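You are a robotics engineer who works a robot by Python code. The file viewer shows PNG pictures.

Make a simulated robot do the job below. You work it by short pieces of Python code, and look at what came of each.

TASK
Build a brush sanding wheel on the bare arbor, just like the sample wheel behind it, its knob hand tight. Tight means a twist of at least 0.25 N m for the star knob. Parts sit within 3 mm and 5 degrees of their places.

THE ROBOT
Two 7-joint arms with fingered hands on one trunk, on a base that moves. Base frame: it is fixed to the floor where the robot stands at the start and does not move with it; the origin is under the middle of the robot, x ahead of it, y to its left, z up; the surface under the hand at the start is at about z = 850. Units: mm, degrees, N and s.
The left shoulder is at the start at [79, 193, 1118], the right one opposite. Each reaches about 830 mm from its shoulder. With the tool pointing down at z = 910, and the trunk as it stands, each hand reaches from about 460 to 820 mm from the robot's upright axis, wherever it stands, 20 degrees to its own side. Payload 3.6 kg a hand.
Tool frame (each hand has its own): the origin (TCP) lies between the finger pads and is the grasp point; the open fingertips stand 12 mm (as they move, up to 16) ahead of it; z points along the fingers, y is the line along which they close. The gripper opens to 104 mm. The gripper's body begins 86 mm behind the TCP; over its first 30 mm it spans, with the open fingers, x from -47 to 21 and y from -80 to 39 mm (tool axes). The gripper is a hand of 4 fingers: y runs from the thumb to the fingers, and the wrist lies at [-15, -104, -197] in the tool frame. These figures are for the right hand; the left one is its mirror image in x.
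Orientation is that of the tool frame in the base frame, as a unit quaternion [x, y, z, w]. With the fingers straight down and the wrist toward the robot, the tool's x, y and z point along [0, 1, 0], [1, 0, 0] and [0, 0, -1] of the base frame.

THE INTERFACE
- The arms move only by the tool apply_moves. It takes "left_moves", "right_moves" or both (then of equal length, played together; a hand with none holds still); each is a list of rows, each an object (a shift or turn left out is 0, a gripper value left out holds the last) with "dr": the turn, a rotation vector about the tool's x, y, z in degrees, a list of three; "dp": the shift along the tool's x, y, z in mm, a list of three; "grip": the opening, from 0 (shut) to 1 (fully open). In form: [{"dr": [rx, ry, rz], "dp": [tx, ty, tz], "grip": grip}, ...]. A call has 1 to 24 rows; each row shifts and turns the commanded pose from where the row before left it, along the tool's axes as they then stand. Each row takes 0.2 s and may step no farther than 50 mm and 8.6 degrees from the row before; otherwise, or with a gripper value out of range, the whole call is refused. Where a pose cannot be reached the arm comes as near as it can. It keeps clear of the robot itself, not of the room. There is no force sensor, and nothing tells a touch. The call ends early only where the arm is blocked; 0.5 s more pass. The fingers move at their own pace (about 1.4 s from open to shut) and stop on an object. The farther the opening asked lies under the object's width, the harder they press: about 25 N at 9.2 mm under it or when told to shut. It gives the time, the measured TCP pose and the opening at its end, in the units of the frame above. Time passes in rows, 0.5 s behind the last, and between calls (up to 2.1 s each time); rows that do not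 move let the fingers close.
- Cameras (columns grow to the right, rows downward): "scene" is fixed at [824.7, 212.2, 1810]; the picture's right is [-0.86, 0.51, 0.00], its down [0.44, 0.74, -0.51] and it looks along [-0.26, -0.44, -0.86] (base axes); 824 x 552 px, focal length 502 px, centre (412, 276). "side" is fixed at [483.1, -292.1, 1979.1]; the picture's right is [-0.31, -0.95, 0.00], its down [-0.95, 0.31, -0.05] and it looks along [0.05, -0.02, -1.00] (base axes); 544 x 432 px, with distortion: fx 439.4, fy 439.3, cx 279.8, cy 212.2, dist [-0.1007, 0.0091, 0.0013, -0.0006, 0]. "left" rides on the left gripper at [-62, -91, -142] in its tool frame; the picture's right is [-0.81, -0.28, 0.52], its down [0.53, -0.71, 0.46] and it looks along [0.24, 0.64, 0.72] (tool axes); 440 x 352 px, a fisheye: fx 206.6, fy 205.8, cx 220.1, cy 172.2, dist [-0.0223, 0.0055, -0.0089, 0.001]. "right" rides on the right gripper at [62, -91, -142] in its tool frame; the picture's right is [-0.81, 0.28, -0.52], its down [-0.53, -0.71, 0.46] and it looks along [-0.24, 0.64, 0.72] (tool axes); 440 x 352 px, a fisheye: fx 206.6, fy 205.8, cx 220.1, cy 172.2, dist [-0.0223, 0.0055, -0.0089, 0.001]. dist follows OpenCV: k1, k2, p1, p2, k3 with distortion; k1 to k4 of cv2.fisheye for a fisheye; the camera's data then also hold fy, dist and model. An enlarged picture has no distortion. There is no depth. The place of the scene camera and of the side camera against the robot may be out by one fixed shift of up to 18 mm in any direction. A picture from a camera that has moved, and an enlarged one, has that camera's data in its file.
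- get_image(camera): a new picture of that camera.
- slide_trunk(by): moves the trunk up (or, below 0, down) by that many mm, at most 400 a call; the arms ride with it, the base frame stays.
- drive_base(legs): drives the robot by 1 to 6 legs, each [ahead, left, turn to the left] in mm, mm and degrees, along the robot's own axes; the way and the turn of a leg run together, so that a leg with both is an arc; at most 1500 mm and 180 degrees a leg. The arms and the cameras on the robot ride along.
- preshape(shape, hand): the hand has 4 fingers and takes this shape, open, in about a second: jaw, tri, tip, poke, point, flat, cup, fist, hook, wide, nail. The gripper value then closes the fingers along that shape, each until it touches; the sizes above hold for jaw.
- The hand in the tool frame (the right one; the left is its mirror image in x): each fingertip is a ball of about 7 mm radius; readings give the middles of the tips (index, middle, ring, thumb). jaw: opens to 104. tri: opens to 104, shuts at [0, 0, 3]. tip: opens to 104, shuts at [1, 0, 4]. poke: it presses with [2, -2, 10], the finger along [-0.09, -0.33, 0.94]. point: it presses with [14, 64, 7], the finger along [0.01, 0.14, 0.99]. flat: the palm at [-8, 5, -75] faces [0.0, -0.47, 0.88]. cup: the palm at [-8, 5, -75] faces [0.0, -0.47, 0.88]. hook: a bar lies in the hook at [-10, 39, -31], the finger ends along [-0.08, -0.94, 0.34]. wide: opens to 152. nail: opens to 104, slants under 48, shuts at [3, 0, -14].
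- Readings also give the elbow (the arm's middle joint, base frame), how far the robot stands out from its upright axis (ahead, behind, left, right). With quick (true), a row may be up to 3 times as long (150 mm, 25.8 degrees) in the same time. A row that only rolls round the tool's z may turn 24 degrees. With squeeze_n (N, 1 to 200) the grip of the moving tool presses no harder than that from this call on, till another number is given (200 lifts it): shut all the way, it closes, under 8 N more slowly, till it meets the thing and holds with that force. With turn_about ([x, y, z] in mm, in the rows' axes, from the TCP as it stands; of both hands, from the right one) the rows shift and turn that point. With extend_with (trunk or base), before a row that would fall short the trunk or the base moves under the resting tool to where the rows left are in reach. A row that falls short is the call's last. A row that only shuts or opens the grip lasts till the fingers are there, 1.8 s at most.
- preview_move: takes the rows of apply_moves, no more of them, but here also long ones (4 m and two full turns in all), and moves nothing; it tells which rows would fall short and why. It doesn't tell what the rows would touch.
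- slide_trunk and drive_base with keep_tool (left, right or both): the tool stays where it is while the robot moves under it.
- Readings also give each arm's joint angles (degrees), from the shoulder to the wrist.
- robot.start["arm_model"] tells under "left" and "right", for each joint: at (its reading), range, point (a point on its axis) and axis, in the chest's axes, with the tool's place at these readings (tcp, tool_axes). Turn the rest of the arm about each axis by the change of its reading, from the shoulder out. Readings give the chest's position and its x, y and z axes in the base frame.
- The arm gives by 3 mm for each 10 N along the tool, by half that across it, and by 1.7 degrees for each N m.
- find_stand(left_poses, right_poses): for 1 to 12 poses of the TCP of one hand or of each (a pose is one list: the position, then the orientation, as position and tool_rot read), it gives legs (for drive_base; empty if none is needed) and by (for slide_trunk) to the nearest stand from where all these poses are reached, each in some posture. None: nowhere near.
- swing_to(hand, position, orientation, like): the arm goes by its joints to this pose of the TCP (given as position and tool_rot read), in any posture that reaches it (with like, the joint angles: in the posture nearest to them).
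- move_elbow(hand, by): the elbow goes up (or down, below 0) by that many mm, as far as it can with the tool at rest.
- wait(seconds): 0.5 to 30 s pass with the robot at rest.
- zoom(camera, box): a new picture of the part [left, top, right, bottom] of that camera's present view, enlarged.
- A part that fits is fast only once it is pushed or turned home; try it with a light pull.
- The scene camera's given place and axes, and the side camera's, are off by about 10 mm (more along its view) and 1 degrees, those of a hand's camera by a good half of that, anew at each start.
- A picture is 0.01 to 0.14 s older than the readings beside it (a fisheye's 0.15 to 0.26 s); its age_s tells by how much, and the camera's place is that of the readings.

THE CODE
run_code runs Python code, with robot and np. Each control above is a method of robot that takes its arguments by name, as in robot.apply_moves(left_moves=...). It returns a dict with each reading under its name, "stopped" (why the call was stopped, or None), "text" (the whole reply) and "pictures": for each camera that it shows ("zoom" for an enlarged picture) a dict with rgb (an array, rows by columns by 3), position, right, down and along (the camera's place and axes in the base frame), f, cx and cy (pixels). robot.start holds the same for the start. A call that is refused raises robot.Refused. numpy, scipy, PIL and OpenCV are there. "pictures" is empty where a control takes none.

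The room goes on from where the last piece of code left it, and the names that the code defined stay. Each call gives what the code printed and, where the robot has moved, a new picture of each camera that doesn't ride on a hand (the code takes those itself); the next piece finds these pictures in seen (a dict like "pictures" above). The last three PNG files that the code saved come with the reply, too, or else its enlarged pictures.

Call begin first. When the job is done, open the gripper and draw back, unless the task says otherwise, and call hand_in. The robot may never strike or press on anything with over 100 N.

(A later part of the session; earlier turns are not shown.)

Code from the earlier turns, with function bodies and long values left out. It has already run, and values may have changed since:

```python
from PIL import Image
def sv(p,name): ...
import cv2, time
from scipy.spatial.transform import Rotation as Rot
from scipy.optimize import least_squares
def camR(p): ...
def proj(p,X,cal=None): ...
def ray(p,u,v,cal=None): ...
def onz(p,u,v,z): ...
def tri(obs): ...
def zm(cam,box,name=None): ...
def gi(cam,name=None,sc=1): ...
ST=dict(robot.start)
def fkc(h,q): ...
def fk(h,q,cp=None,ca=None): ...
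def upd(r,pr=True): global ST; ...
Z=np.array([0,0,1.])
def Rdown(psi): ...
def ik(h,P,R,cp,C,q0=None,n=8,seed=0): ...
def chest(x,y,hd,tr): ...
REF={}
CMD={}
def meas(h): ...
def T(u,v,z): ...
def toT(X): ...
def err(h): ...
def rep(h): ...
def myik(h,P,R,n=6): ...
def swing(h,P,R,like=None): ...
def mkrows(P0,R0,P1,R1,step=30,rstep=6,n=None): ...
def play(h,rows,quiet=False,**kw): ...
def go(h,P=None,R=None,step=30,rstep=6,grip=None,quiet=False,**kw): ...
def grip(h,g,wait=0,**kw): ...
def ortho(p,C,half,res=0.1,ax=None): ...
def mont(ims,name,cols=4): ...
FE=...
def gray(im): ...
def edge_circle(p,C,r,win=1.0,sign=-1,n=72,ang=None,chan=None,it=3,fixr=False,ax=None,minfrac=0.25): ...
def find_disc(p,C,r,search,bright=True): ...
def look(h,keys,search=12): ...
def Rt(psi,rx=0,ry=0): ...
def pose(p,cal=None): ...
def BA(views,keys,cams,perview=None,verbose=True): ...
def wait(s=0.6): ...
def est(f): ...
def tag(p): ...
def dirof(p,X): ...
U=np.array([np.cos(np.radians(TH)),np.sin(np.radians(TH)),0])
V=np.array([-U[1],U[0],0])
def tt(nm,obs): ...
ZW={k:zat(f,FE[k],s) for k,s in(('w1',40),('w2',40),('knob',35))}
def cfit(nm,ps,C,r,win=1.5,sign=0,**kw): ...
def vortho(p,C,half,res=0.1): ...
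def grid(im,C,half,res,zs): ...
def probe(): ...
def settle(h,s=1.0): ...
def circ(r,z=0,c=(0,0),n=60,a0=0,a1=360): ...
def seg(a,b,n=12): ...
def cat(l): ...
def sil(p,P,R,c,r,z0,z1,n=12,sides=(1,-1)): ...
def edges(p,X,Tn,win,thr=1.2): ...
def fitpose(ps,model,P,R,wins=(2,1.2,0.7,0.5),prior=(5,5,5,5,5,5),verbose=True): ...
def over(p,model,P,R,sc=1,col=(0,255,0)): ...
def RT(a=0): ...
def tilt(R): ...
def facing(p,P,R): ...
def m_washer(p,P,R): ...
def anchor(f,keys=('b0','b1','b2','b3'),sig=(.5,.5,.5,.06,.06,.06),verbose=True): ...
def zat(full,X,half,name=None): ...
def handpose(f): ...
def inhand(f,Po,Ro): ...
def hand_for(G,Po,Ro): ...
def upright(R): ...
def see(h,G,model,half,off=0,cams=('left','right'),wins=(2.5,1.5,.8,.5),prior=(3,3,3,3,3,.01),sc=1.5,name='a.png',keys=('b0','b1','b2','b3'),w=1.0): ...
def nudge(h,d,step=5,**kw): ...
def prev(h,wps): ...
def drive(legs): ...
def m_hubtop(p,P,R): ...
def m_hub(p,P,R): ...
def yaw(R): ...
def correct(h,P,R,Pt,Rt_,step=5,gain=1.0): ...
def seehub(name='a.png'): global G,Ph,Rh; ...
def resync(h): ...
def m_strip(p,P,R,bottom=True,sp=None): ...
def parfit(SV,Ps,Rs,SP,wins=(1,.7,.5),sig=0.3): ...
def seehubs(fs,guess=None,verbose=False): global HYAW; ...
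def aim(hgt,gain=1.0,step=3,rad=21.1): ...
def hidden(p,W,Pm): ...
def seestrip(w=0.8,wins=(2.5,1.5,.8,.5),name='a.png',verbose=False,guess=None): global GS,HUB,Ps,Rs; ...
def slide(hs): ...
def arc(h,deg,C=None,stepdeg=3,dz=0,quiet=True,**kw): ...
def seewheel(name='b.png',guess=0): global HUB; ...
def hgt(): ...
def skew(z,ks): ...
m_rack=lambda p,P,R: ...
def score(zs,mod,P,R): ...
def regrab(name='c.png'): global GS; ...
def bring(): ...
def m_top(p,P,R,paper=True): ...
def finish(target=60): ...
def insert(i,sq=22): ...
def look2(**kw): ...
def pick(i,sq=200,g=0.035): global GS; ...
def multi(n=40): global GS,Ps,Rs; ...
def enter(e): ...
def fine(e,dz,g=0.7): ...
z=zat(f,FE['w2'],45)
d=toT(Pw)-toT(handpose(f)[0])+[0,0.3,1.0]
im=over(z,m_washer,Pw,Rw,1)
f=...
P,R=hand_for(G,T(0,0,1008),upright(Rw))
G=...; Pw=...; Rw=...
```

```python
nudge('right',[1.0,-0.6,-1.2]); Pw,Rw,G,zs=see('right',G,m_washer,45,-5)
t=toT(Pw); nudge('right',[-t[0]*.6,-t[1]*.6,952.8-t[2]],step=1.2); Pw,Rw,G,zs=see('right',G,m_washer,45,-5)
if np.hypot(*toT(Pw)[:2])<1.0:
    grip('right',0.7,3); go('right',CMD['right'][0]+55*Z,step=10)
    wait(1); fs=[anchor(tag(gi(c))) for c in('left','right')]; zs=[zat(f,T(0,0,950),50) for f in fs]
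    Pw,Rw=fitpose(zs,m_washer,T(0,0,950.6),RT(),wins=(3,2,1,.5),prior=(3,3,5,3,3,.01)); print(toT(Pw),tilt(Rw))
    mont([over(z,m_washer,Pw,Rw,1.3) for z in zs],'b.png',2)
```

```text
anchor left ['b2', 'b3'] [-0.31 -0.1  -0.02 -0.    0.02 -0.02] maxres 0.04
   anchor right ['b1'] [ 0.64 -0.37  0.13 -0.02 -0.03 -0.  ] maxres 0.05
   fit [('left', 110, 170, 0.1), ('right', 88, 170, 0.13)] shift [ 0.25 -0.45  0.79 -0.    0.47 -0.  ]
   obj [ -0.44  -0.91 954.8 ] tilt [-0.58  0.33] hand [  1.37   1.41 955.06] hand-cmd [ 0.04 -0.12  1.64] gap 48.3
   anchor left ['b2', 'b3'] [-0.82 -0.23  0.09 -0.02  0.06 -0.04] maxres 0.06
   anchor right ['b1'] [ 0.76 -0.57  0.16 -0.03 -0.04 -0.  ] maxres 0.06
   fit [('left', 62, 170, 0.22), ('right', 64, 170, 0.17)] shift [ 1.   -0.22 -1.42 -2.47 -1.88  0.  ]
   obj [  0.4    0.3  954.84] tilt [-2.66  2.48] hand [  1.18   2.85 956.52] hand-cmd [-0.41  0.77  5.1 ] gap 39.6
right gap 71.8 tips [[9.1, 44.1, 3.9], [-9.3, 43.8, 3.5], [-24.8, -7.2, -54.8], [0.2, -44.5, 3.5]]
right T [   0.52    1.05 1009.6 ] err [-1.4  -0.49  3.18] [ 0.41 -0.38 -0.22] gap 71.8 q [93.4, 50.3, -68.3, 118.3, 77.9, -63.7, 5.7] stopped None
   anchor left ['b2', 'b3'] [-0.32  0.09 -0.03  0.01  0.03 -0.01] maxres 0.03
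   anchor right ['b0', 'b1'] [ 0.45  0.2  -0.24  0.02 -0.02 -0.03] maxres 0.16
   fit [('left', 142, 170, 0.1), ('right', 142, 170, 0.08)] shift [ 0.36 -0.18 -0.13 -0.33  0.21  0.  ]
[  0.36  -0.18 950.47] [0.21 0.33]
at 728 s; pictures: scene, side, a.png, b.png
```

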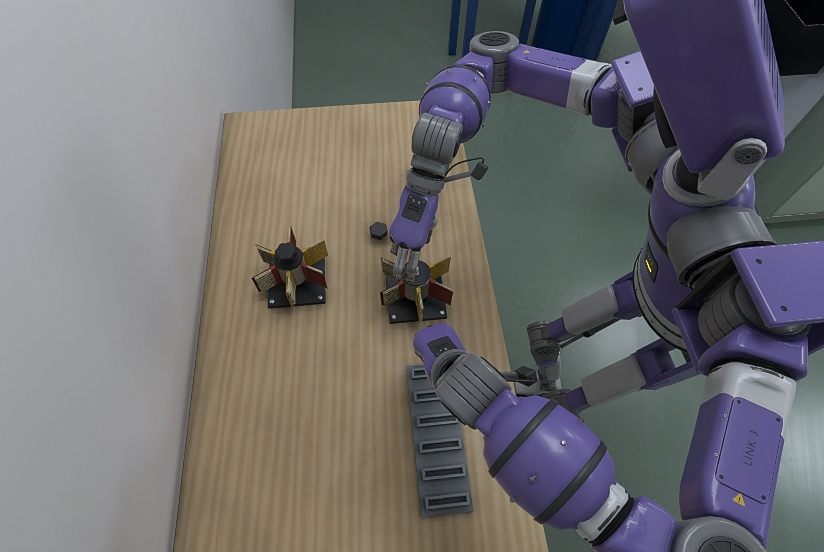

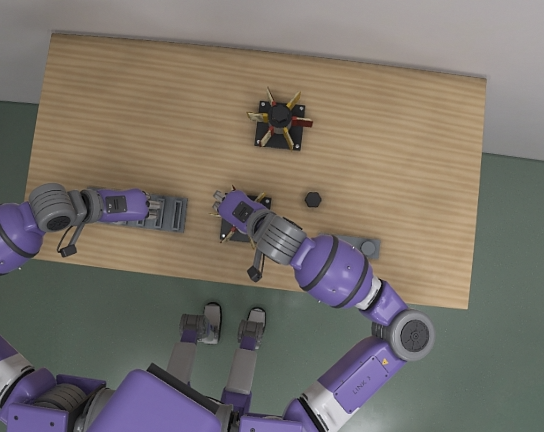

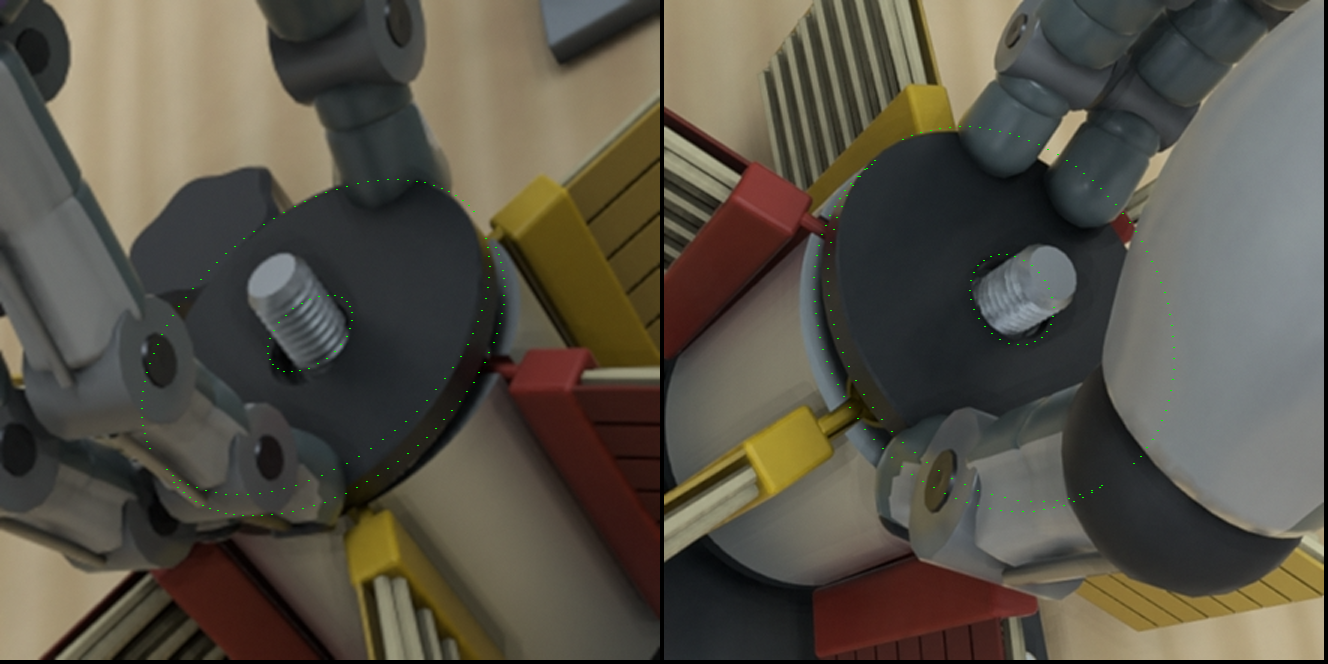

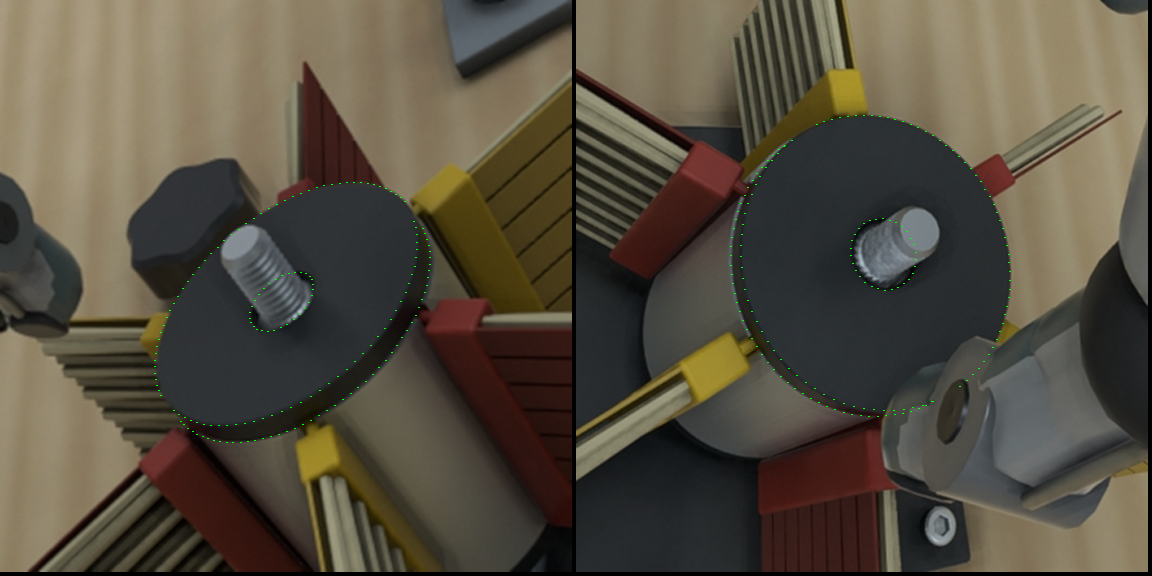

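```python
resync('right')
cp0=np.array(ST['chest position']); C0=np.array(ST['chest axes']).T
for du,dvv in[(0,0),(-40,0),(-40,60),(-40,-60),(-80,0)]:
    cp=cp0+du*U+dvv*V; out=[]; q=ST['right_joint angles']
    for psi in(140,120,100,60,20,0,-20,-40):
        s=ik('right',T(0,0,980),Rt(psi),cp,C0,q0=q,n=1); out.append((psi,None if s is None else int(s[0])))
    print(du,dvv,out)
go('right',T(66.5,-165.3,1010),Rt(64)); go('right',T(66.5,-165.3,915),step=15,grip=0.6,squeeze_n=200)
f=settle('right'); zk=zat(f,T(66.5,-165.3,865),36); fl=tag(gi('left')); zk2=zat(fl,T(66.5,-165.3,865),36); zk3=zat(gi('scene'),T(66.5,-165.3,865),36)
zs_=zat(fl,T(250,-60,960),45)
mont([zk['rgb'],zk2['rgb'],zs_['rgb'],cv2.resize(zk3['rgb'],(660,440))[:,110:550]],'a.png',2)
```

```text
0 0 [(140, 22), (120, 31), (100, 40), (60, 26), (20, 15), (0, 15), (-20, 19), (-40, 15)]
-40 0 [(140, 18), (120, 27), (100, 37), (60, 36), (20, 24), (0, 24), (-20, 21), (-40, 16)]
-40 60 [(140, 16), (120, 25), (100, 35), (60, 36), (20, 23), (0, 21), (-20, 22), (-40, 16)]
-40 -60 [(140, 19), (120, 29), (100, 39), (60, 38), (20, 28), (0, 28), (-20, 21), (-40, 17)]
-80 0 [(140, 13), (120, 23), (100, 34), (60, 46), (20, 34), (0, 32), (-20, 24), (-40, 18)]
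right T [  67.53 -165.71 1008.9 ] err [ 0.77 -0.8  -1.1 ] [ 0.37 -0.56 -0.38] gap 71.8 q [90.9, 60.9, -61.9, 93.0, 101.6, -67.9, -37.4] stopped None
right T [  65.24 -163.35  913.3 ] err [-0.33  2.3  -1.7 ] [ 0.21 -0.35  0.03] gap 61.6 q [80.3, 58.4, -63.4, 89.1, 98.6, -58.6, -44.4] stopped None
right est T [  65.97 -164.33  914.01] est-cmd [-0.53  0.97 -0.99] [ 0.19 -0.41  0.07] gap 61.6
at 733 s; pictures: scene, side, a.png
```

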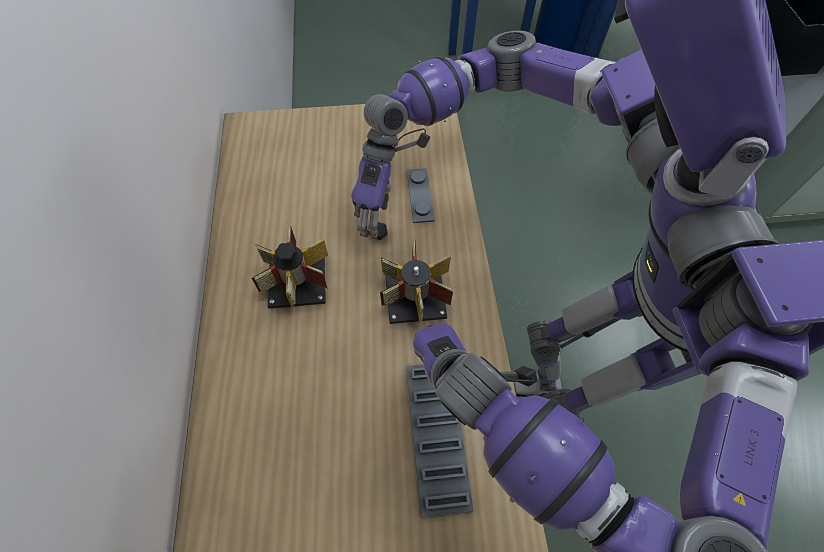

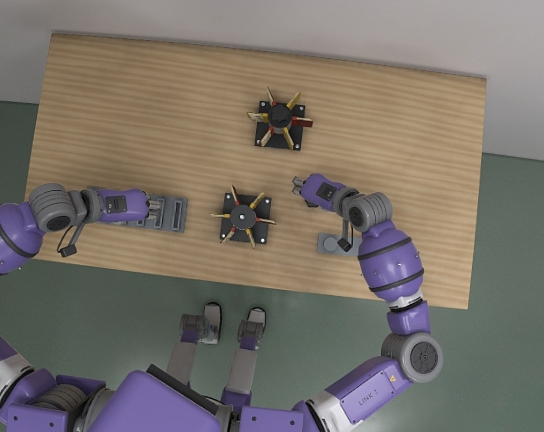

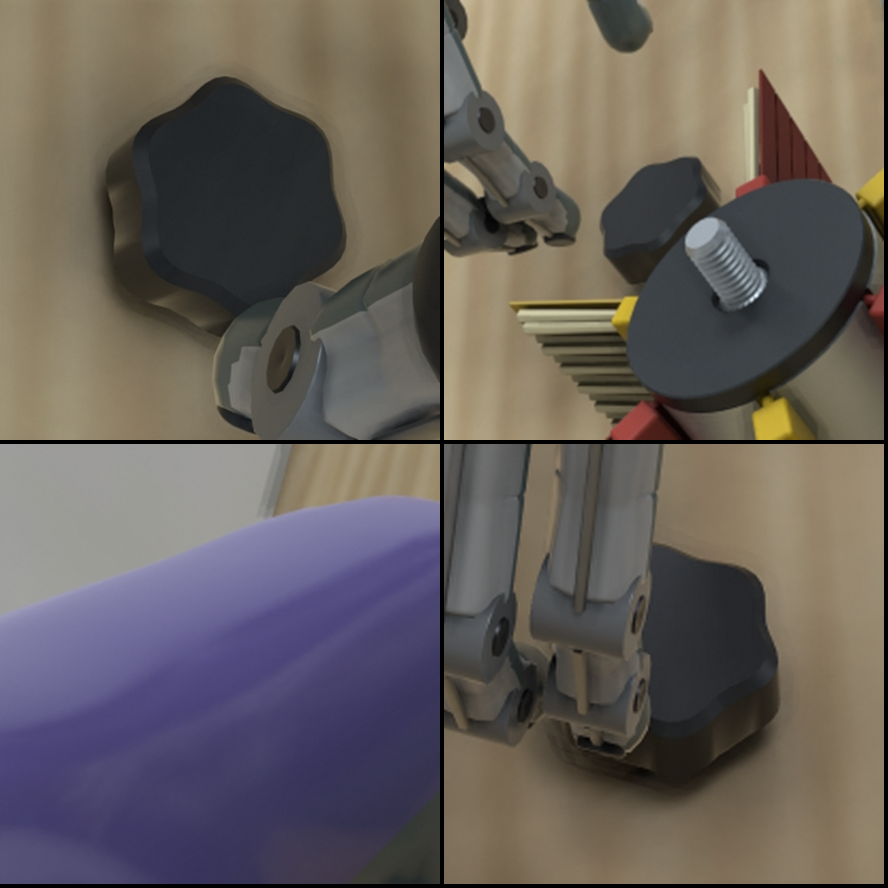

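```python
KP=dict(a=19.75,b=1.3,c=1.9,cz=1.9,h=15.0)
def star(a,b,z,n=96):
    th=np.linspace(0,2*np.pi,n,endpoint=False); r=a+b*np.cos(6*th); dr=-6*b*np.sin(6*th)
    M=np.c_[r*np.cos(th),r*np.sin(th),np.full(n,float(z))]; Tn=np.c_[dr*np.cos(th)-r*np.sin(th),dr*np.sin(th)+r*np.cos(th),np.zeros(n)]
    return M,Tn/np.linalg.norm(Tn,axis=1)[:,None],th
def m_knob(p,P,R,kp=None):
    k=kp or KP; o=R.T@(pose(p)[0]-P); a=np.arctan2(o[1],o[0]); el=np.degrees(np.arctan2(o[2],np.hypot(o[0],o[1]))); l=[]
    M,Tn,th=star(k['a']-k['c'],k['b'],0); cs=np.cos(th-a); l.append((M,Tn) if (el<45 or el>75) else (M[cs>0],Tn[cs>0]))
    M,Tn,th=star(k['a'],k['b'],-k['cz']); s=(cs>-0.2) if el<45 else cs>-2; l.append((M[s],Tn[s]))
    if el<75:
        M,Tn,th=star(k['a'],k['b'],-k['h']); s=cs>0.25; l.append((M[s],Tn[s]))
    return cat(l)
KV=[zk,REF['sd_w'],REF['sc_w'],ZW['knob']]
Pk,Rk=fitpose(KV,m_knob,FE['knob'],RT(34.5),wins=(2,1,.6),prior=(2,2,2,.01,.01,4)); print(toT(Pk),yaw(Rk))
names=list(KP)
for win in(1.5,1,.6):
    D=[]
    for p in KV:
        M,Tn=m_knob(p,Pk,Rk); D.append(edges(p,M@Rk.T+Pk,Tn@Rk.T,win))
    def rr(x):
        kp={k:KP[k]+x[4+i] for i,k in enumerate(names)}; R=Rot.from_euler('z',x[3],degrees=True).as_matrix()@Rk; out=[]
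        for p,(q,nn,sc,ok) in zip(KV,D):
            M,_=m_knob(p,Pk,Rk,kp); out.append((((proj(p,M@R.T+Pk+x[:3])-q)*nn).sum(1)/sc)[ok])
        r=np.concatenate(out); return np.r_[np.sign(r)*np.sqrt(np.log1p((r/.25)**2)),x[4:]/1.]
    x=least_squares(rr,np.zeros(4+len(names))).x; Pk=Pk+x[:3]; Rk=Rot.from_euler('z',x[3],degrees=True).as_matrix()@Rk; KP={k:KP[k]+x[4+i] for i,k in enumerate(names)}
print(KP,toT(Pk),yaw(Rk))
def crop(p,im,X,r):
    u,v=proj(p,X)[0]*im.shape[1]/p['rgb'].shape[1]; u,v=int(u),int(v); return im[max(0,v-r):v+r,max(0,u-r):u+r]
mont([crop(p,over(p,m_knob,Pk,Rk,s),Pk-6*Z,250) for p,s in zip(KV,(1.5,4,3.5,1.8))],'a.png',2)
```

```text
fit [('right', 41, 184, 0.28), ('side', 116, 192, 0.18), ('scene', 128, 184, 0.17), ('right', 107, 190, 0.18)] shift [-0.14  0.01 -0.6  -0.    0.    0.64]
[  66.38 -165.37  874.51] 35.143380089528804
{'a': np.float64(19.928036762602275), 'b': np.float64(1.2548268224664672), 'c': np.float64(1.872102484067168), 'cz': np.float64(2.5038344894838516), 'h': np.float64(14.95363719130028)} [  66.35 -165.47  874.78] 35.2720629471662
at 733 s; pictures: a.png
```

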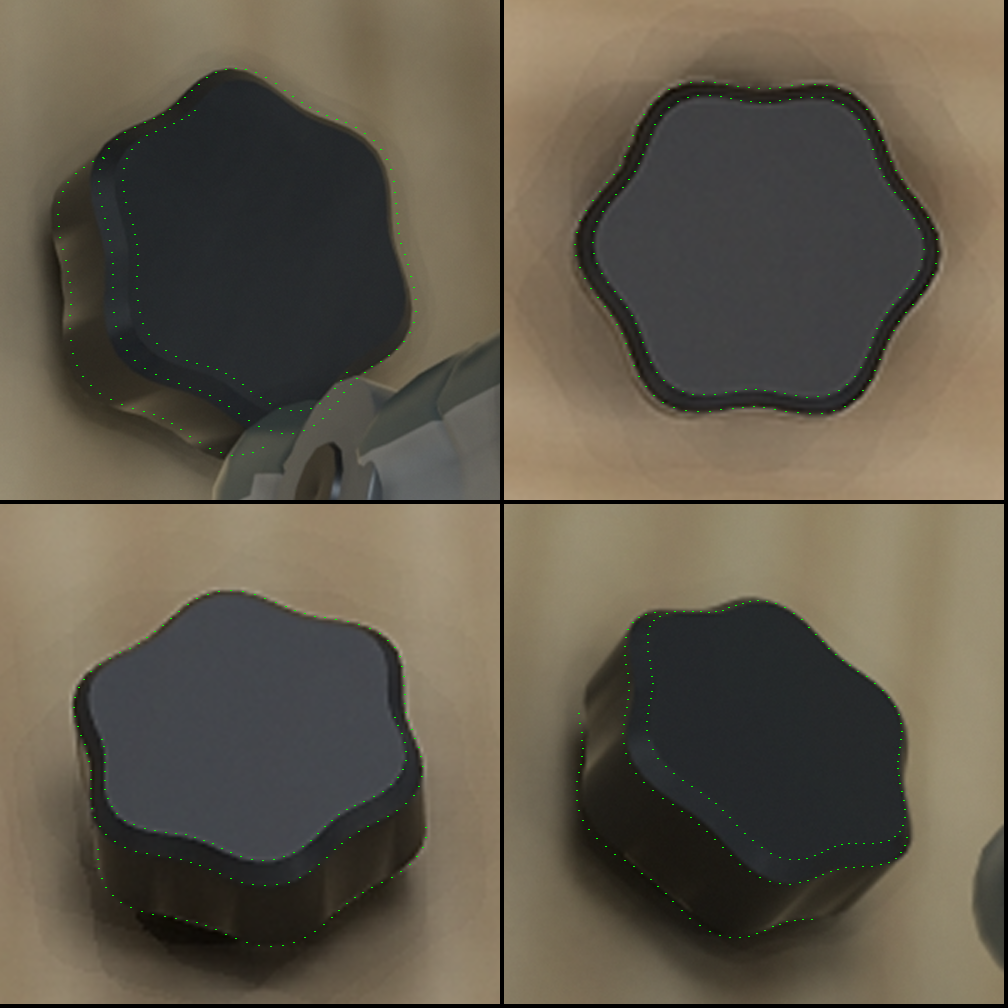

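```python
go('right',T(116,-165.3,960),Rt(65.3),quiet=True); go('left',T(20,215,1010),quiet=True)
drive([[-50,0,0]]); resync('left'); resync('right')
go('right',T(66.4,-165.4,900),Rt(65.3),step=12)
f=settle('right'); zk=zat(f,Pk-8*Z,36)
P2,R2=fitpose([zk],m_knob,Pk,Rk,wins=(3,2,1,.6),prior=(3,3,.3,.01,.01,2)); print(toT(P2),yaw(R2),score([zk],m_knob,P2,R2))
d=toT(P2)-toT(handpose(f)[0])+[0.3,0.6,-4.8]; print(d); im=over(zk,m_knob,P2,R2,1)
if np.abs(d[:2]).max()<4:
    nudge('right',[d[0],d[1],-5]); nudge('right',[0,0,d[2]+5],step=6); f=settle('right',0.8)
    grip('right',0.0,3,squeeze_n=14); nudge('right',[0,0,25],step=6); f=settle('right'); Ph_,Rh_=handpose(f); z2=zat(f,Ph_-5*Z,40)
    Pk,Rk=fitpose([z2],m_knob,Ph_+Rh_@[0,-1.5,-4.8],R2,wins=(3,2,1.2,.7,.5),prior=(3,3,1,3,3,4)); G=inhand(f,Pk,Rk); print(G[0],tilt(Rk),yaw(Rk))
    mont([im,over(z2,m_knob,Pk,Rk,1.3)],'a.png')
```

```text
None [137.   56.2 -24.5] [-503.17   69.98    0.  ]
left T [ -27.41  216.6  1012.1 ] err [0.35 3.64 2.1 ] [0.35 0.08 0.02] gap 24.0 q [111.6, 57.0, -90.2, 104.4, 108.6, -57.1, -34.3] stopped None
right T [  67.66 -163.12  958.6 ] err [ 1.77  4.18 -1.4 ] [ 0.22 -0.35  0.16] gap 61.6 q [89.3, 50.8, -63.5, 75.9, 100.9, -67.1, -48.5] stopped None
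right T [  67.62 -165.67  901.4 ] err [ 1.   -0.75  1.4 ] [ 0.22 -0.35 -0.14] gap 61.6 q [83.4, 48.5, -63.3, 71.6, 100.1, -62.6, -53.8] stopped None
right est T [  67.4  -164.76  901.45] est-cmd [1.   0.64 1.45] [ 0.22 -0.35 -0.09] gap 61.6
   fit [('right', 167, 185, 0.1)] shift [-0.35  0.12  0.44 -0.   -0.   -0.03]
[  66.   -165.57  875.22] 35.242327820718394 0.918918918918919
[ -1.1   -0.21 -31.03]
right est T [  66.02 -164.76  869.22] est-cmd [0.72 0.84 0.25] [ 0.17 -0.33  0.44] gap 61.6
right gap 32.4 tips [[9.3, 22.1, 4.2], [-9.2, 21.9, 4.1], [-24.8, -5.0, -64.5], [-0.4, -24.7, 2.8]]
right est T [  65.99 -165.49  893.62] est-cmd [ 0.69  0.12 -0.35] [ 0.33 -0.36  0.44] gap 32.4
   fit [('right', 137, 184, 0.07)] shift [ 3.09  1.03 -1.05  1.04 -0.63  1.26]
[-0.68  1.68 -3.72] [ 0.1  -1.21] 36.49741930565319
at 748 s; pictures: scene, side, a.png
```

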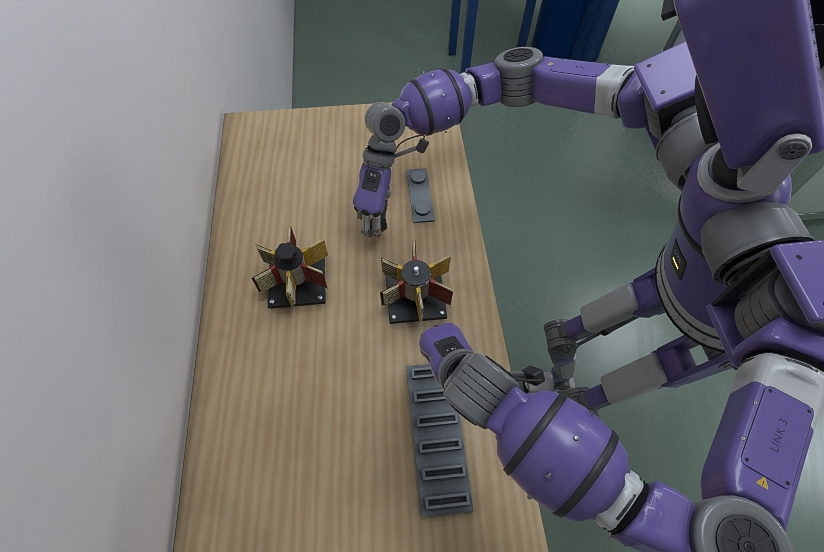

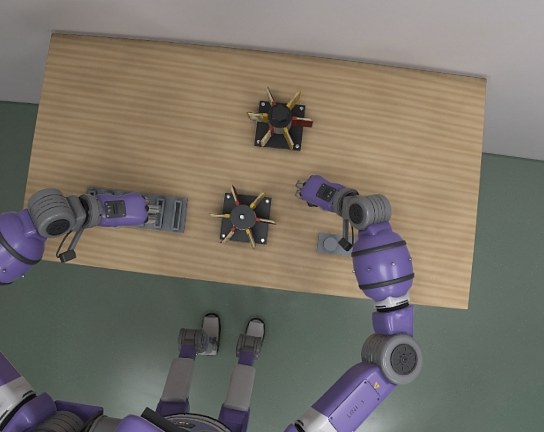

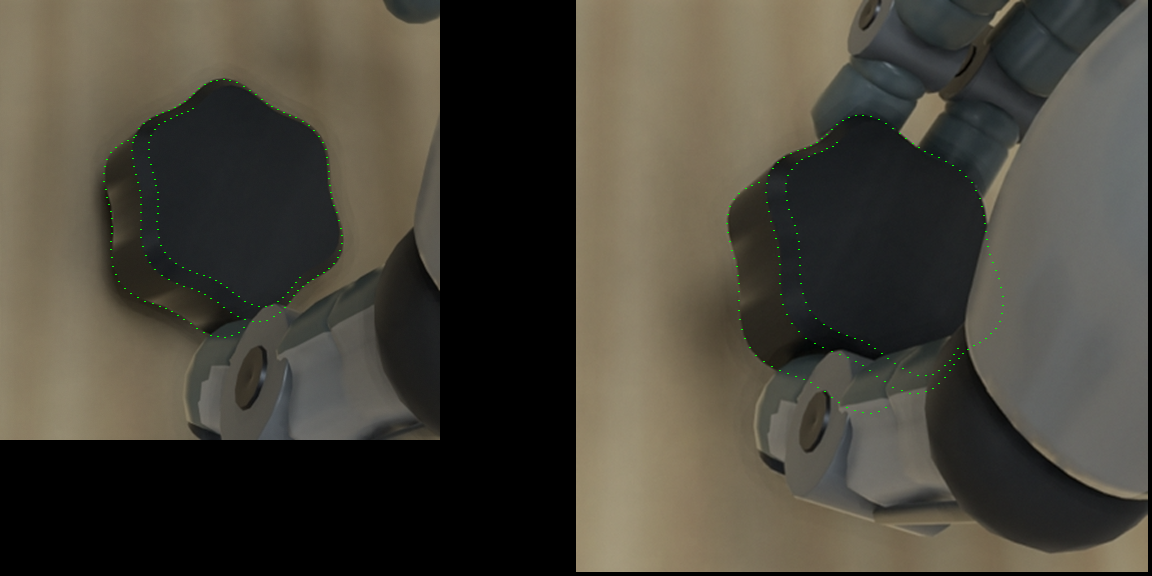

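```python
go('left',T(0,200,940),Rt(-80))
go('right',CMD['right'][0]*[1,1,0]+1020*Z,step=20)
KY=yaw(Rk)+55
P,R=hand_for(G,T(0,0,1020),RT(KY)); go('right',P,R,step=25); nudge('right',[0,0,-18],step=6)
def seek(name='a.png',wins=(2.5,1.5,.8,.5),w=0.9):
    global Pk,Rk,G,zs
    Pk,Rk,G,zs=see('right',G,m_knob,40,-14,wins=wins,prior=(3,3,3,3,3,5),name=name,w=w); print('   yaw',round(yaw(Rk),1),'G',G[0],'bottom',toT(Pk-24.5*Rk[:,2]))
seek()
Image.fromarray(grid(vortho(zs[0],T(0,0,980),(32,32),0.08),T(0,0,980),0,0.08,range(950,1010,5))).save('b.png')
prev('right',[(CMD['right'][0],Rt(60)),(CMD['right'][0],Rt(0)),(CMD['right'][0],Rt(-30))])
```

```text
left T [  0.8  200.73 937.4 ] err [ 1.04  0.33 -2.6 ] [0.38 0.3  0.34] gap 24.0 q [103.9, 48.9, -91.8, 92.5, 109.6, -53.4, -46.3] stopped None
right T [  66.31 -166.16 1020.7 ] err [ 0.69 -0.93  0.7 ] [ 0.37 -0.3   0.47] gap 33.2 q [95.7, 51.7, -62.1, 77.2, 102.1, -73.8, -45.1] stopped None
right T [   0.11   -1.89 1017.3 ] err [-0.23  0.01  1.01] [ 0.45 -0.29  0.04] gap 32.4 q [98.2, 29.4, -65.2, 74.8, 108.6, -93.5, -74.8] stopped None
   anchor left ['b2'] [ 0.11  0.15 -0.18  0.02 -0.01  0.  ] maxres 0.02
   anchor right ['b0', 'b1'] [-0.    0.41  0.57  0.04  0.   -0.03] maxres 0.2
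   fit [('left', 79, 190, 0.17), ('right', 130, 184, 0.1)] shift [ 0.09 -0.43 -0.58 -0.13 -1.1   1.06]
   obj [  -0.39    0.69 1002.02] tilt [-0.21 -1.67] hand [ -0.49  -1.18 998.87] hand-cmd [-0.81  0.62  0.58] gap 32.4
   yaw 92.6 G [-1.09  1.55 -3.13] bottom [ -0.31   1.4  977.53]
every row is in reach
right fingertips at the last pose, as now bent (base frame): [[584.0, -233.0, 995.0], [571.0, -244.0, 995.0], [542.0, -231.0, 1064.0], [550.0, -198.0, 996.0]]
at 756 s; pictures: scene, side, a.png, b.png
```

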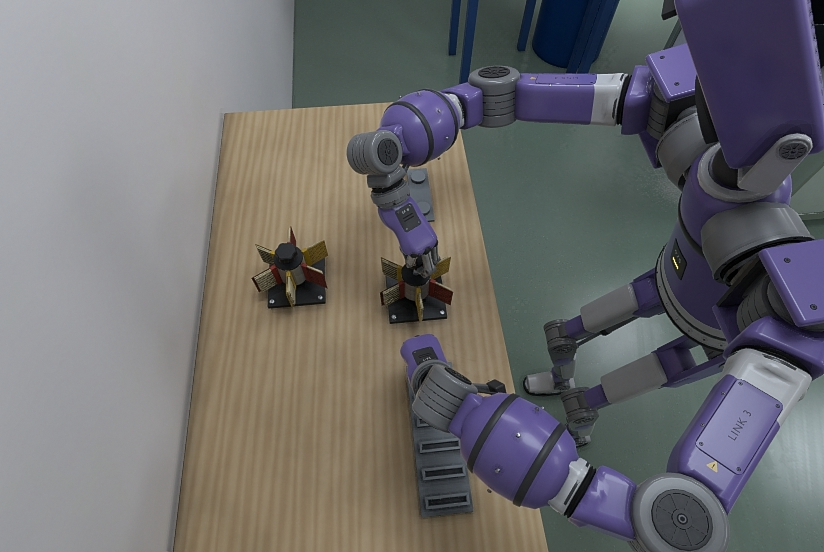

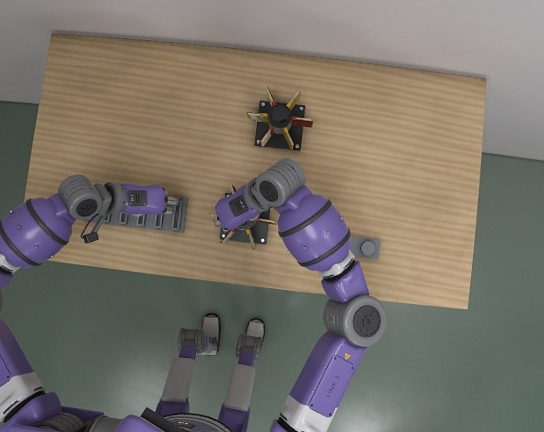

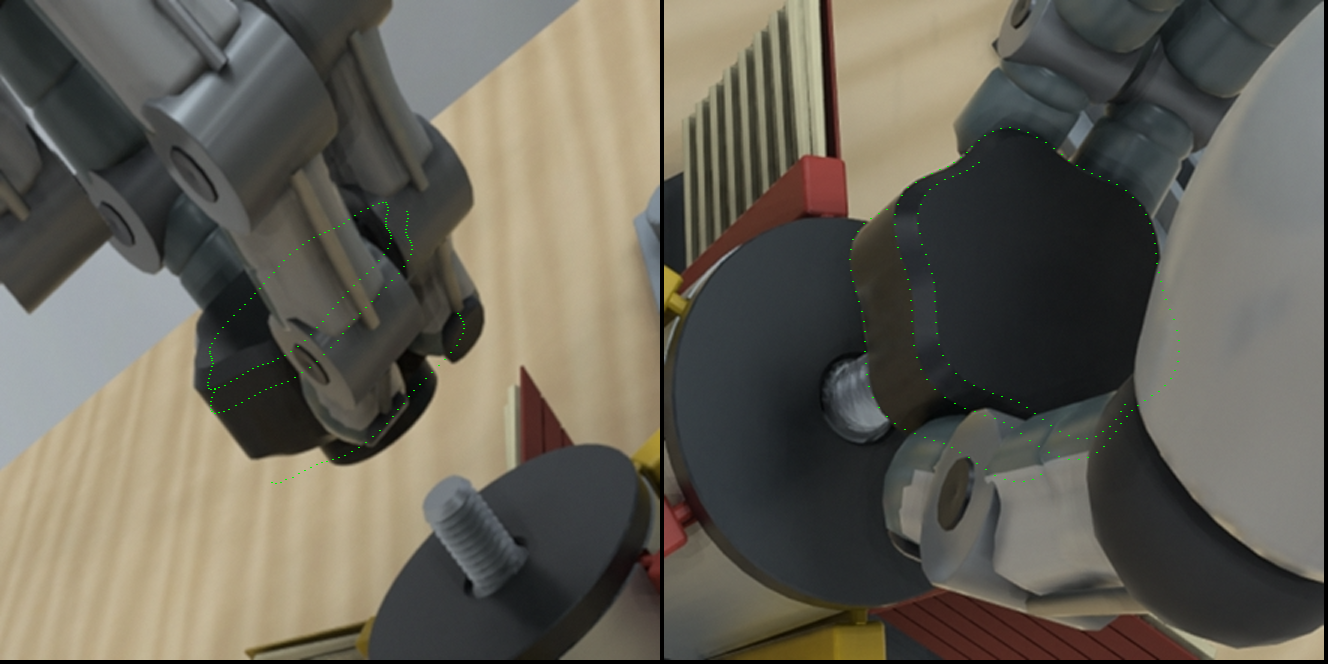

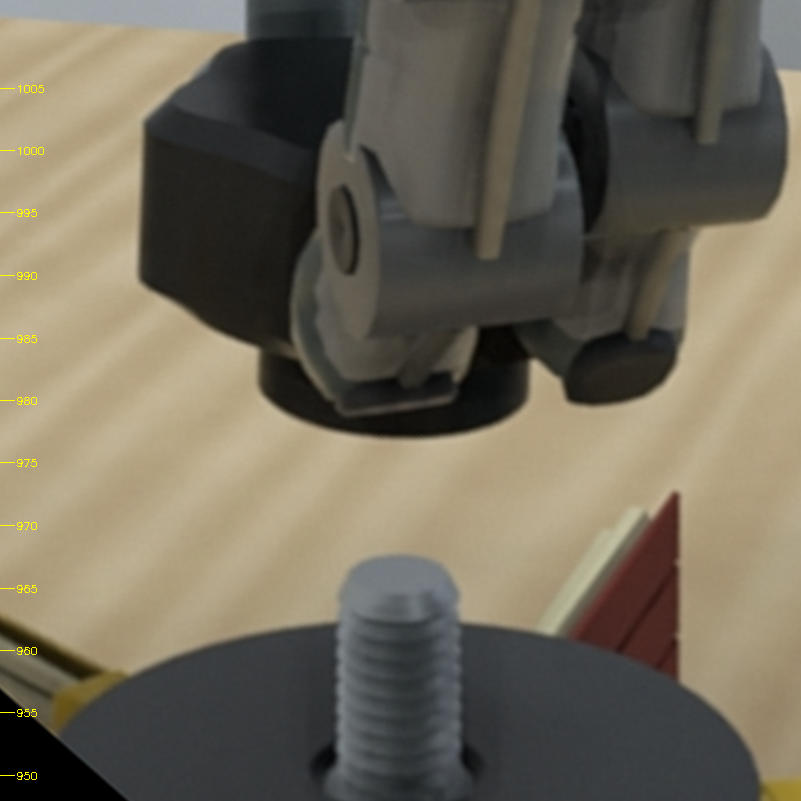

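```python
KP.update(H=24.5,rn=10.8)
def m_knob(p,P,R,kp=None):
    k=kp or KP; o=R.T@(pose(p)[0]-P); a=np.arctan2(o[1],o[0]); el=np.degrees(np.arctan2(o[2],np.hypot(o[0],o[1]))); l=[]
    M,Tn,th=star(k['a']-k['c'],k['b'],0); cs=np.cos(th-a); l.append((M,Tn) if (el<45 or el>75) else (M[cs>0],Tn[cs>0]))
    M,Tn,th=star(k['a'],k['b'],-k['cz']); s=(cs>0) if el<45 else cs>-2; l.append((M[s],Tn[s]))
    if el<75:
        M,Tn,th=star(k['a'],k['b'],-k['h']); s=cs>0.25; l.append((M[s],Tn[s]))
    if el<35:
        M0,_,_=star(KP['a'],KP['b'],0,360); M,_,_=star(k['a'],k['b'],0,360); an=np.arctan2(M0[:,1]-o[1],M0[:,0]-o[0])-(a+np.pi); an=(an+np.pi)%(2*np.pi)-np.pi
        for j in(an.argmin(),an.argmax()): l.append(seg(M[j]-[0,0,4],M[j]-[0,0,14],12))
        ad=np.degrees(a); l.append(circ(k['rn'],-k['H']+.3,n=36,a0=ad-85,a1=ad+88))
    return cat(l)
arc('right',-60,stepdeg=5); wait(1)
fs=[anchor(tag(gi(c))) for c in('left','right')]+[gi('scene')]; Ph_,Rh_=handpose(fs[1]); P0=Ph_+Rh_@G[0]; R0=Rh_@G[1]
zs=[zat(f,P0-12*Z,36) for f in fs]
Pk,Rk=fitpose(zs,m_knob,P0+3*Z,R0,wins=(3,2,1,.5),prior=(3,3,3,3,3,4)); print(toT(Pk),tilt(Rk),yaw(Rk))
def kpar(KV,Pk,Rk,KP):
    names=list(KP)
    for win in(1.2,.8,.5):
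        D=[]
        for p in KV:
            M,Tn=m_knob(p,Pk,Rk,KP); D.append(edges(p,M@Rk.T+Pk,Tn@Rk.T,win))
        def rr(x):
            kp={k:KP[k]+x[6+i] for i,k in enumerate(names)}; R=Rot.from_rotvec(np.radians(x[3:6])).as_matrix()@Rk; out=[]
            for p,(q,nn,sc,ok) in zip(KV,D):
                M,_=m_knob(p,Pk,Rk,kp); out.append((((proj(p,M@R.T+Pk+x[:3])-q)*nn).sum(1)/sc)[ok])
            r=np.concatenate(out); return np.r_[np.sign(r)*np.sqrt(np.log1p((r/.15)**2)),x[6:]/.4]
        x=least_squares(rr,np.zeros(6+len(names))).x; Pk=Pk+x[:3]; Rk=Rot.from_rotvec(np.radians(x[3:6])).as_matrix()@Rk; KP={k:float(KP[k]+x[6+i]) for i,k in enumerate(names)}
    return Pk,Rk,KP
Pk,Rk,KP=kpar(zs,Pk,Rk,KP); print({k:round(v,2) for k,v in KP.items()},toT(Pk),tilt(Rk),yaw(Rk)); G=inhand(fs[1],Pk,Rk); print(G[0],[round(score([z],m_knob,Pk,Rk),2) for z in zs])
mont([over(z,m_knob,Pk,Rk,1.4 if z['cam']!='scene' else 1.1) for z in zs],'a.png',2)
```

```text
anchor left ['b2'] [-0.04  0.19 -0.17  0.02 -0.   -0.01] maxres 0.02
   anchor right ['b0', 'b1'] [ 1.34 -0.28  0.19 -0.02 -0.07 -0.03] maxres 0.12
   fit [('left', 116, 244, 0.16), ('right', 121, 184, 0.14), ('scene', 103, 185, 0.14)] shift [-2.16 -0.04 -0.08 -1.1   1.85  0.19]
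[  -0.39   -1.82 1005.86] [-0.41  1.08] 33.14767315377092
{'a': 19.88, 'b': 1.31, 'c': 2.1, 'cz': 1.81, 'h': 13.84, 'H': 24.16, 'rn': 10.42} [  -0.49   -1.78 1005.34] [-0.31  1.07] 33.323128547184616
[-0.03 -0.38 -5.48] [np.float64(0.68), np.float64(0.74), np.float64(0.63)]
at 760 s; pictures: scene, side, a.png
```

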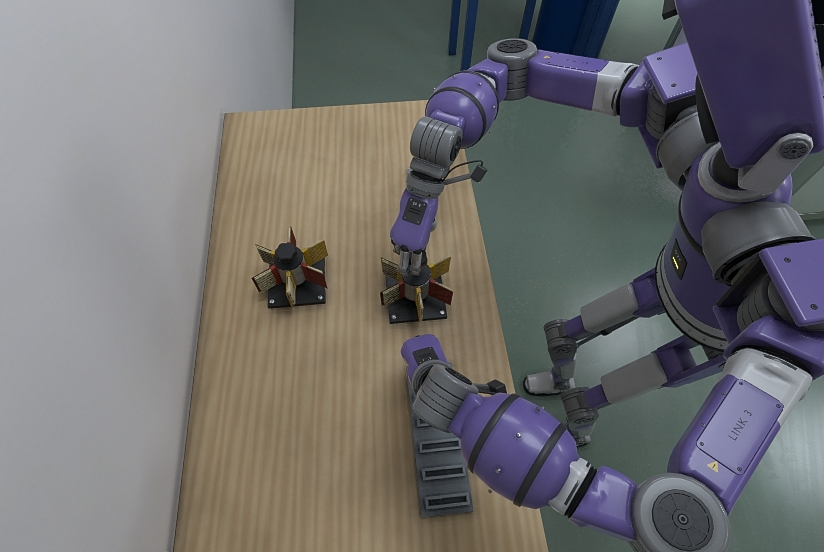

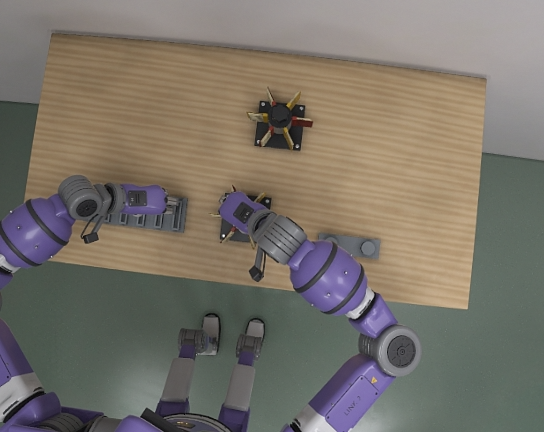

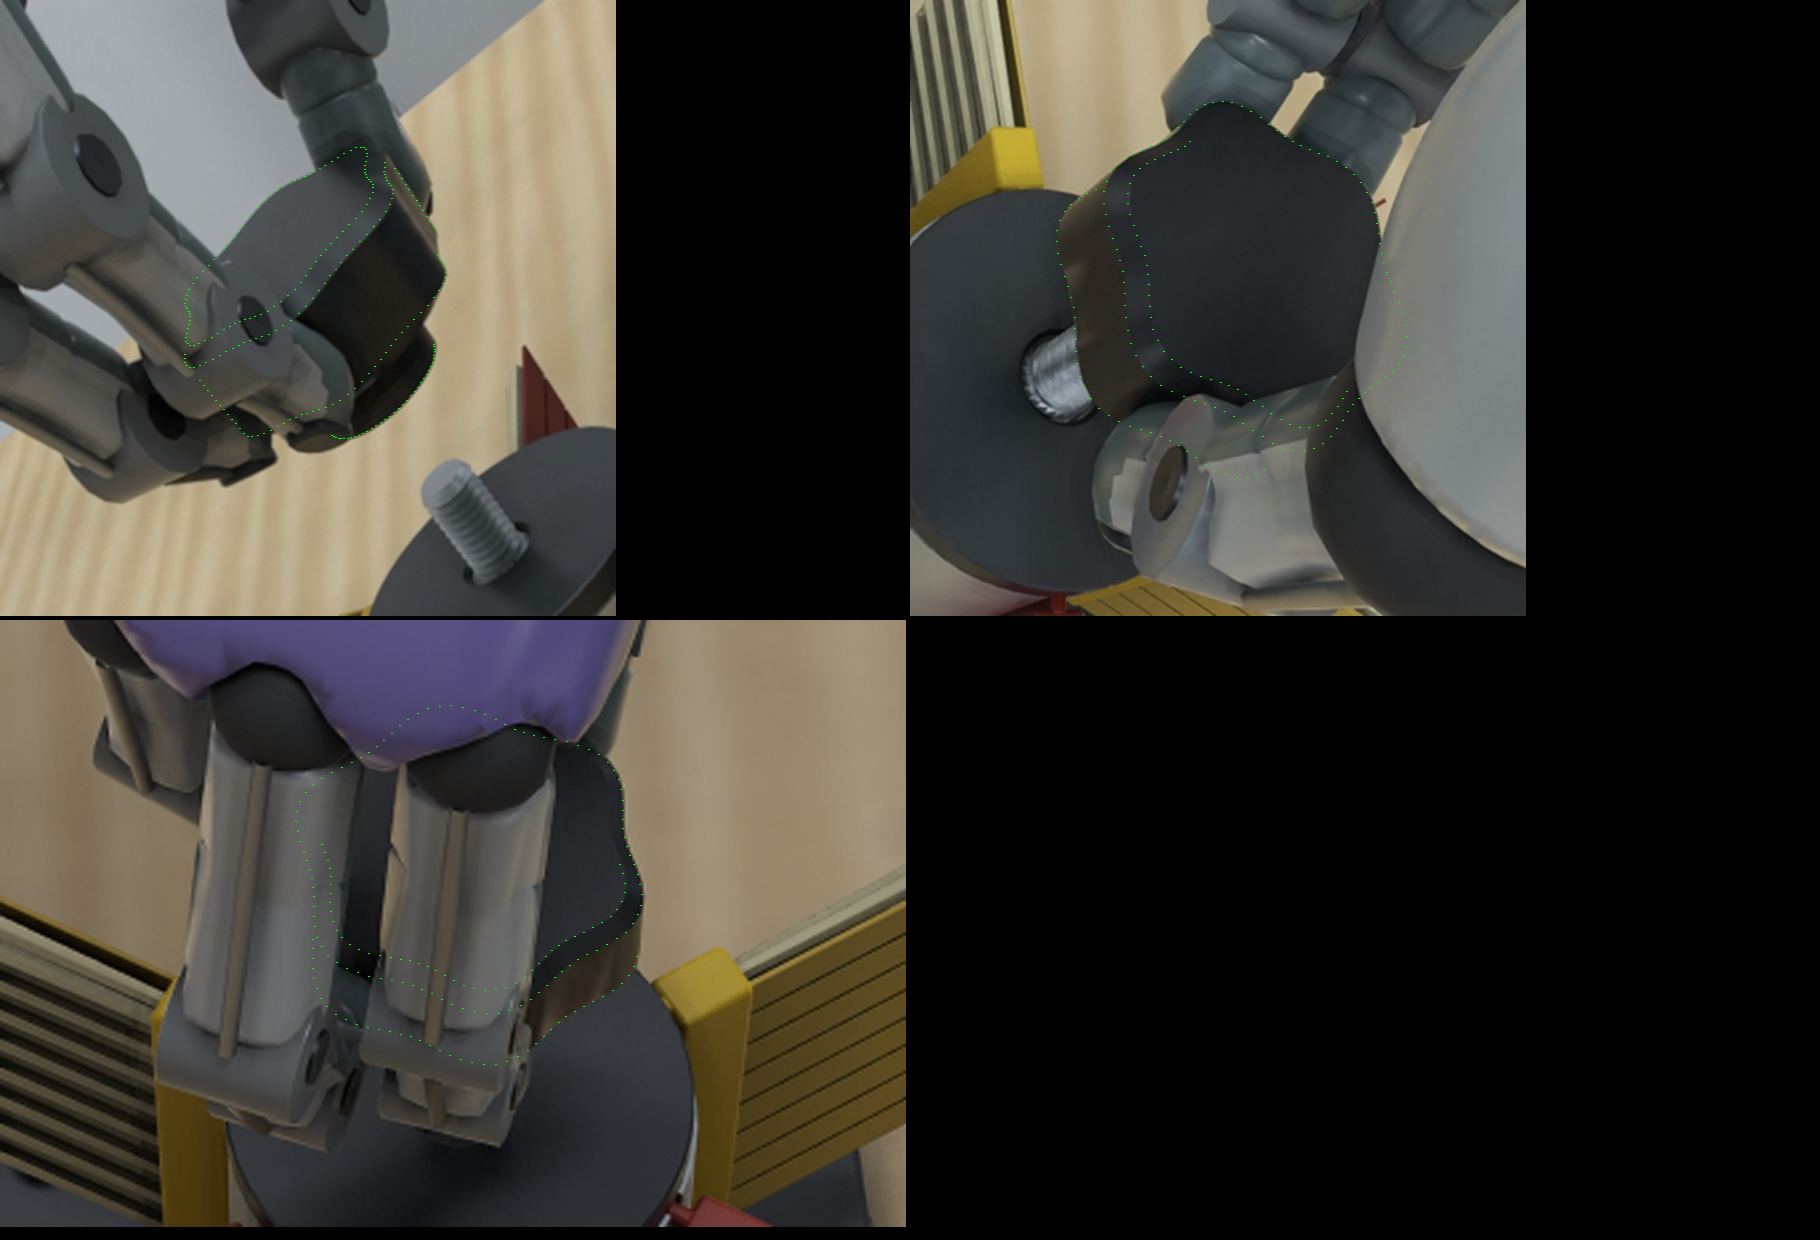

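```python
def seek(name='a.png',wins=(2,1.2,.6),w=0.9,guess=None,prior=(3,3,3,3,3,5)):
    global Pk,Rk,G,zs,HP
    if w: wait(w)
    fs=[anchor(tag(gi('left')),('b2',),verbose=False),anchor(tag(gi('right')),verbose=False),gi('scene')]; Ph_,Rh_=handpose(fs[1]); HP=(Ph_,Rh_)
    P0,R0=(Ph_+Rh_@G[0],Rh_@G[1]) if guess is None else guess
    zs=[zat(f,P0-12*Z,36) for f in fs]
    Pk,Rk=fitpose(zs,m_knob,P0,R0,wins=wins,prior=prior,verbose=False); G=inhand(fs[1],Pk,Rk); sc=[round(float(score([z],m_knob,Pk,Rk)),2) for z in zs]
    hy=np.degrees(Rot.from_matrix(Rh_@CMD['right'][1].T).as_rotvec())
    print(f"t{ST['t']} knob top {toT(Pk)} bottom {toT(Pk-24.1*Rk[:,2])[:2]} tilt {tilt(Rk)} yaw {yaw(Rk):.1f} | G {G[0]} gap {ST['right_finger_gap']} h-c {toT(Ph_)-toT(CMD['right'][0])} {hy} sc {sc}")
    mont([over(z,m_knob,Pk,Rk,1.2 if z['cam']!='scene' else 0.95) for z in zs],name,3)
    return sc
correct('right',Pk,Rk,T(0,0,996),upright(Rk)); seek()
correct('right',Pk,Rk,T(0,0,991.5),upright(Rk),gain=0.6); seek()
for k in range(5):
    t=toT(Pk-24.1*Rk[:,2]); z0=Pk[2]
    if np.hypot(*t[:2])>1.0: nudge('right',[-t[0]*.7,-t[1]*.7,0.0]); seek(); continue
    nudge('right',[-t[0]*.6,-t[1]*.6,-2.0],step=1); seek()
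    if z0-Pk[2]<0.8: break
```

```text
t761.4 knob top [ -0.84  -0.26 995.45] bottom [-0.97 -0.26] tilt [0.33 0.01] yaw 31.8 | G [ 0.26 -0.54 -5.57] gap 32.9 h-c [ 0.62 -0.59  0.91] [ 0.09 -0.35 -0.08] sc [0.64, 0.74, 0.61]
t763.0 knob top [  0.42   0.3  991.6 ] bottom [0.33 0.3 ] tilt [ 0.22 -0.02] yaw 32.0 | G [ 0.29 -0.4  -5.5 ] gap 32.9 h-c [ 0.97 -0.43  1.08] [ 0.26 -0.17 -0.05] sc [0.73, 0.71, 0.64]
t764.5 knob top [  0.44   0.23 989.23] bottom [0.32 0.23] tilt [ 0.27 -0.01] yaw 32.0 | G [ 0.25 -0.51 -5.6 ] gap 32.9 h-c [ 1.2  -0.19  0.62] [ 0.2  -0.15 -0.04] sc [0.73, 0.71, 0.64]
t766.3 knob top [ -0.29  -0.54 987.54] bottom [-0.39 -0.43] tilt [ 0.24 -0.25] yaw 32.0 | G [ 0.25 -0.36 -5.45] gap 32.9 h-c [ 0.59 -0.95  1.07] [ 0.26 -0.21 -0.02] sc [0.71, 0.71, 0.64]
t768.0 knob top [  0.79   0.06 985.28] bottom [0.47 0.12] tilt [ 0.77 -0.13] yaw 31.8 | G [ 0.29 -0.55 -5.62] gap 32.9 h-c [ 1.57 -0.46  0.64] [ 0.22 -0.17 -0.03] sc [0.65, 0.7, 0.64]
t769.8 knob top [ -0.69   0.13 983.17] bottom [-0.88  0.11] tilt [0.44 0.06] yaw 31.8 | G [ 0.36 -0.55 -5.6 ] gap 32.9 h-c [ 0.43 -0.36  0.55] [ 0.22 -0.16 -0.07] sc [0.71, 0.71, 0.61]
t771.7 knob top [ -0.11   0.31 980.48] bottom [-0.25  0.2 ] tilt [0.33 0.27] yaw 31.4 | G [ 0.62 -0.57 -5.32] gap 32.9 h-c [ 0.72 -0.23  0.14] [ 0.17 -0.09  0.03] sc [0.7, 0.71, 0.64]
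at 772 s; pictures: scene, side
```

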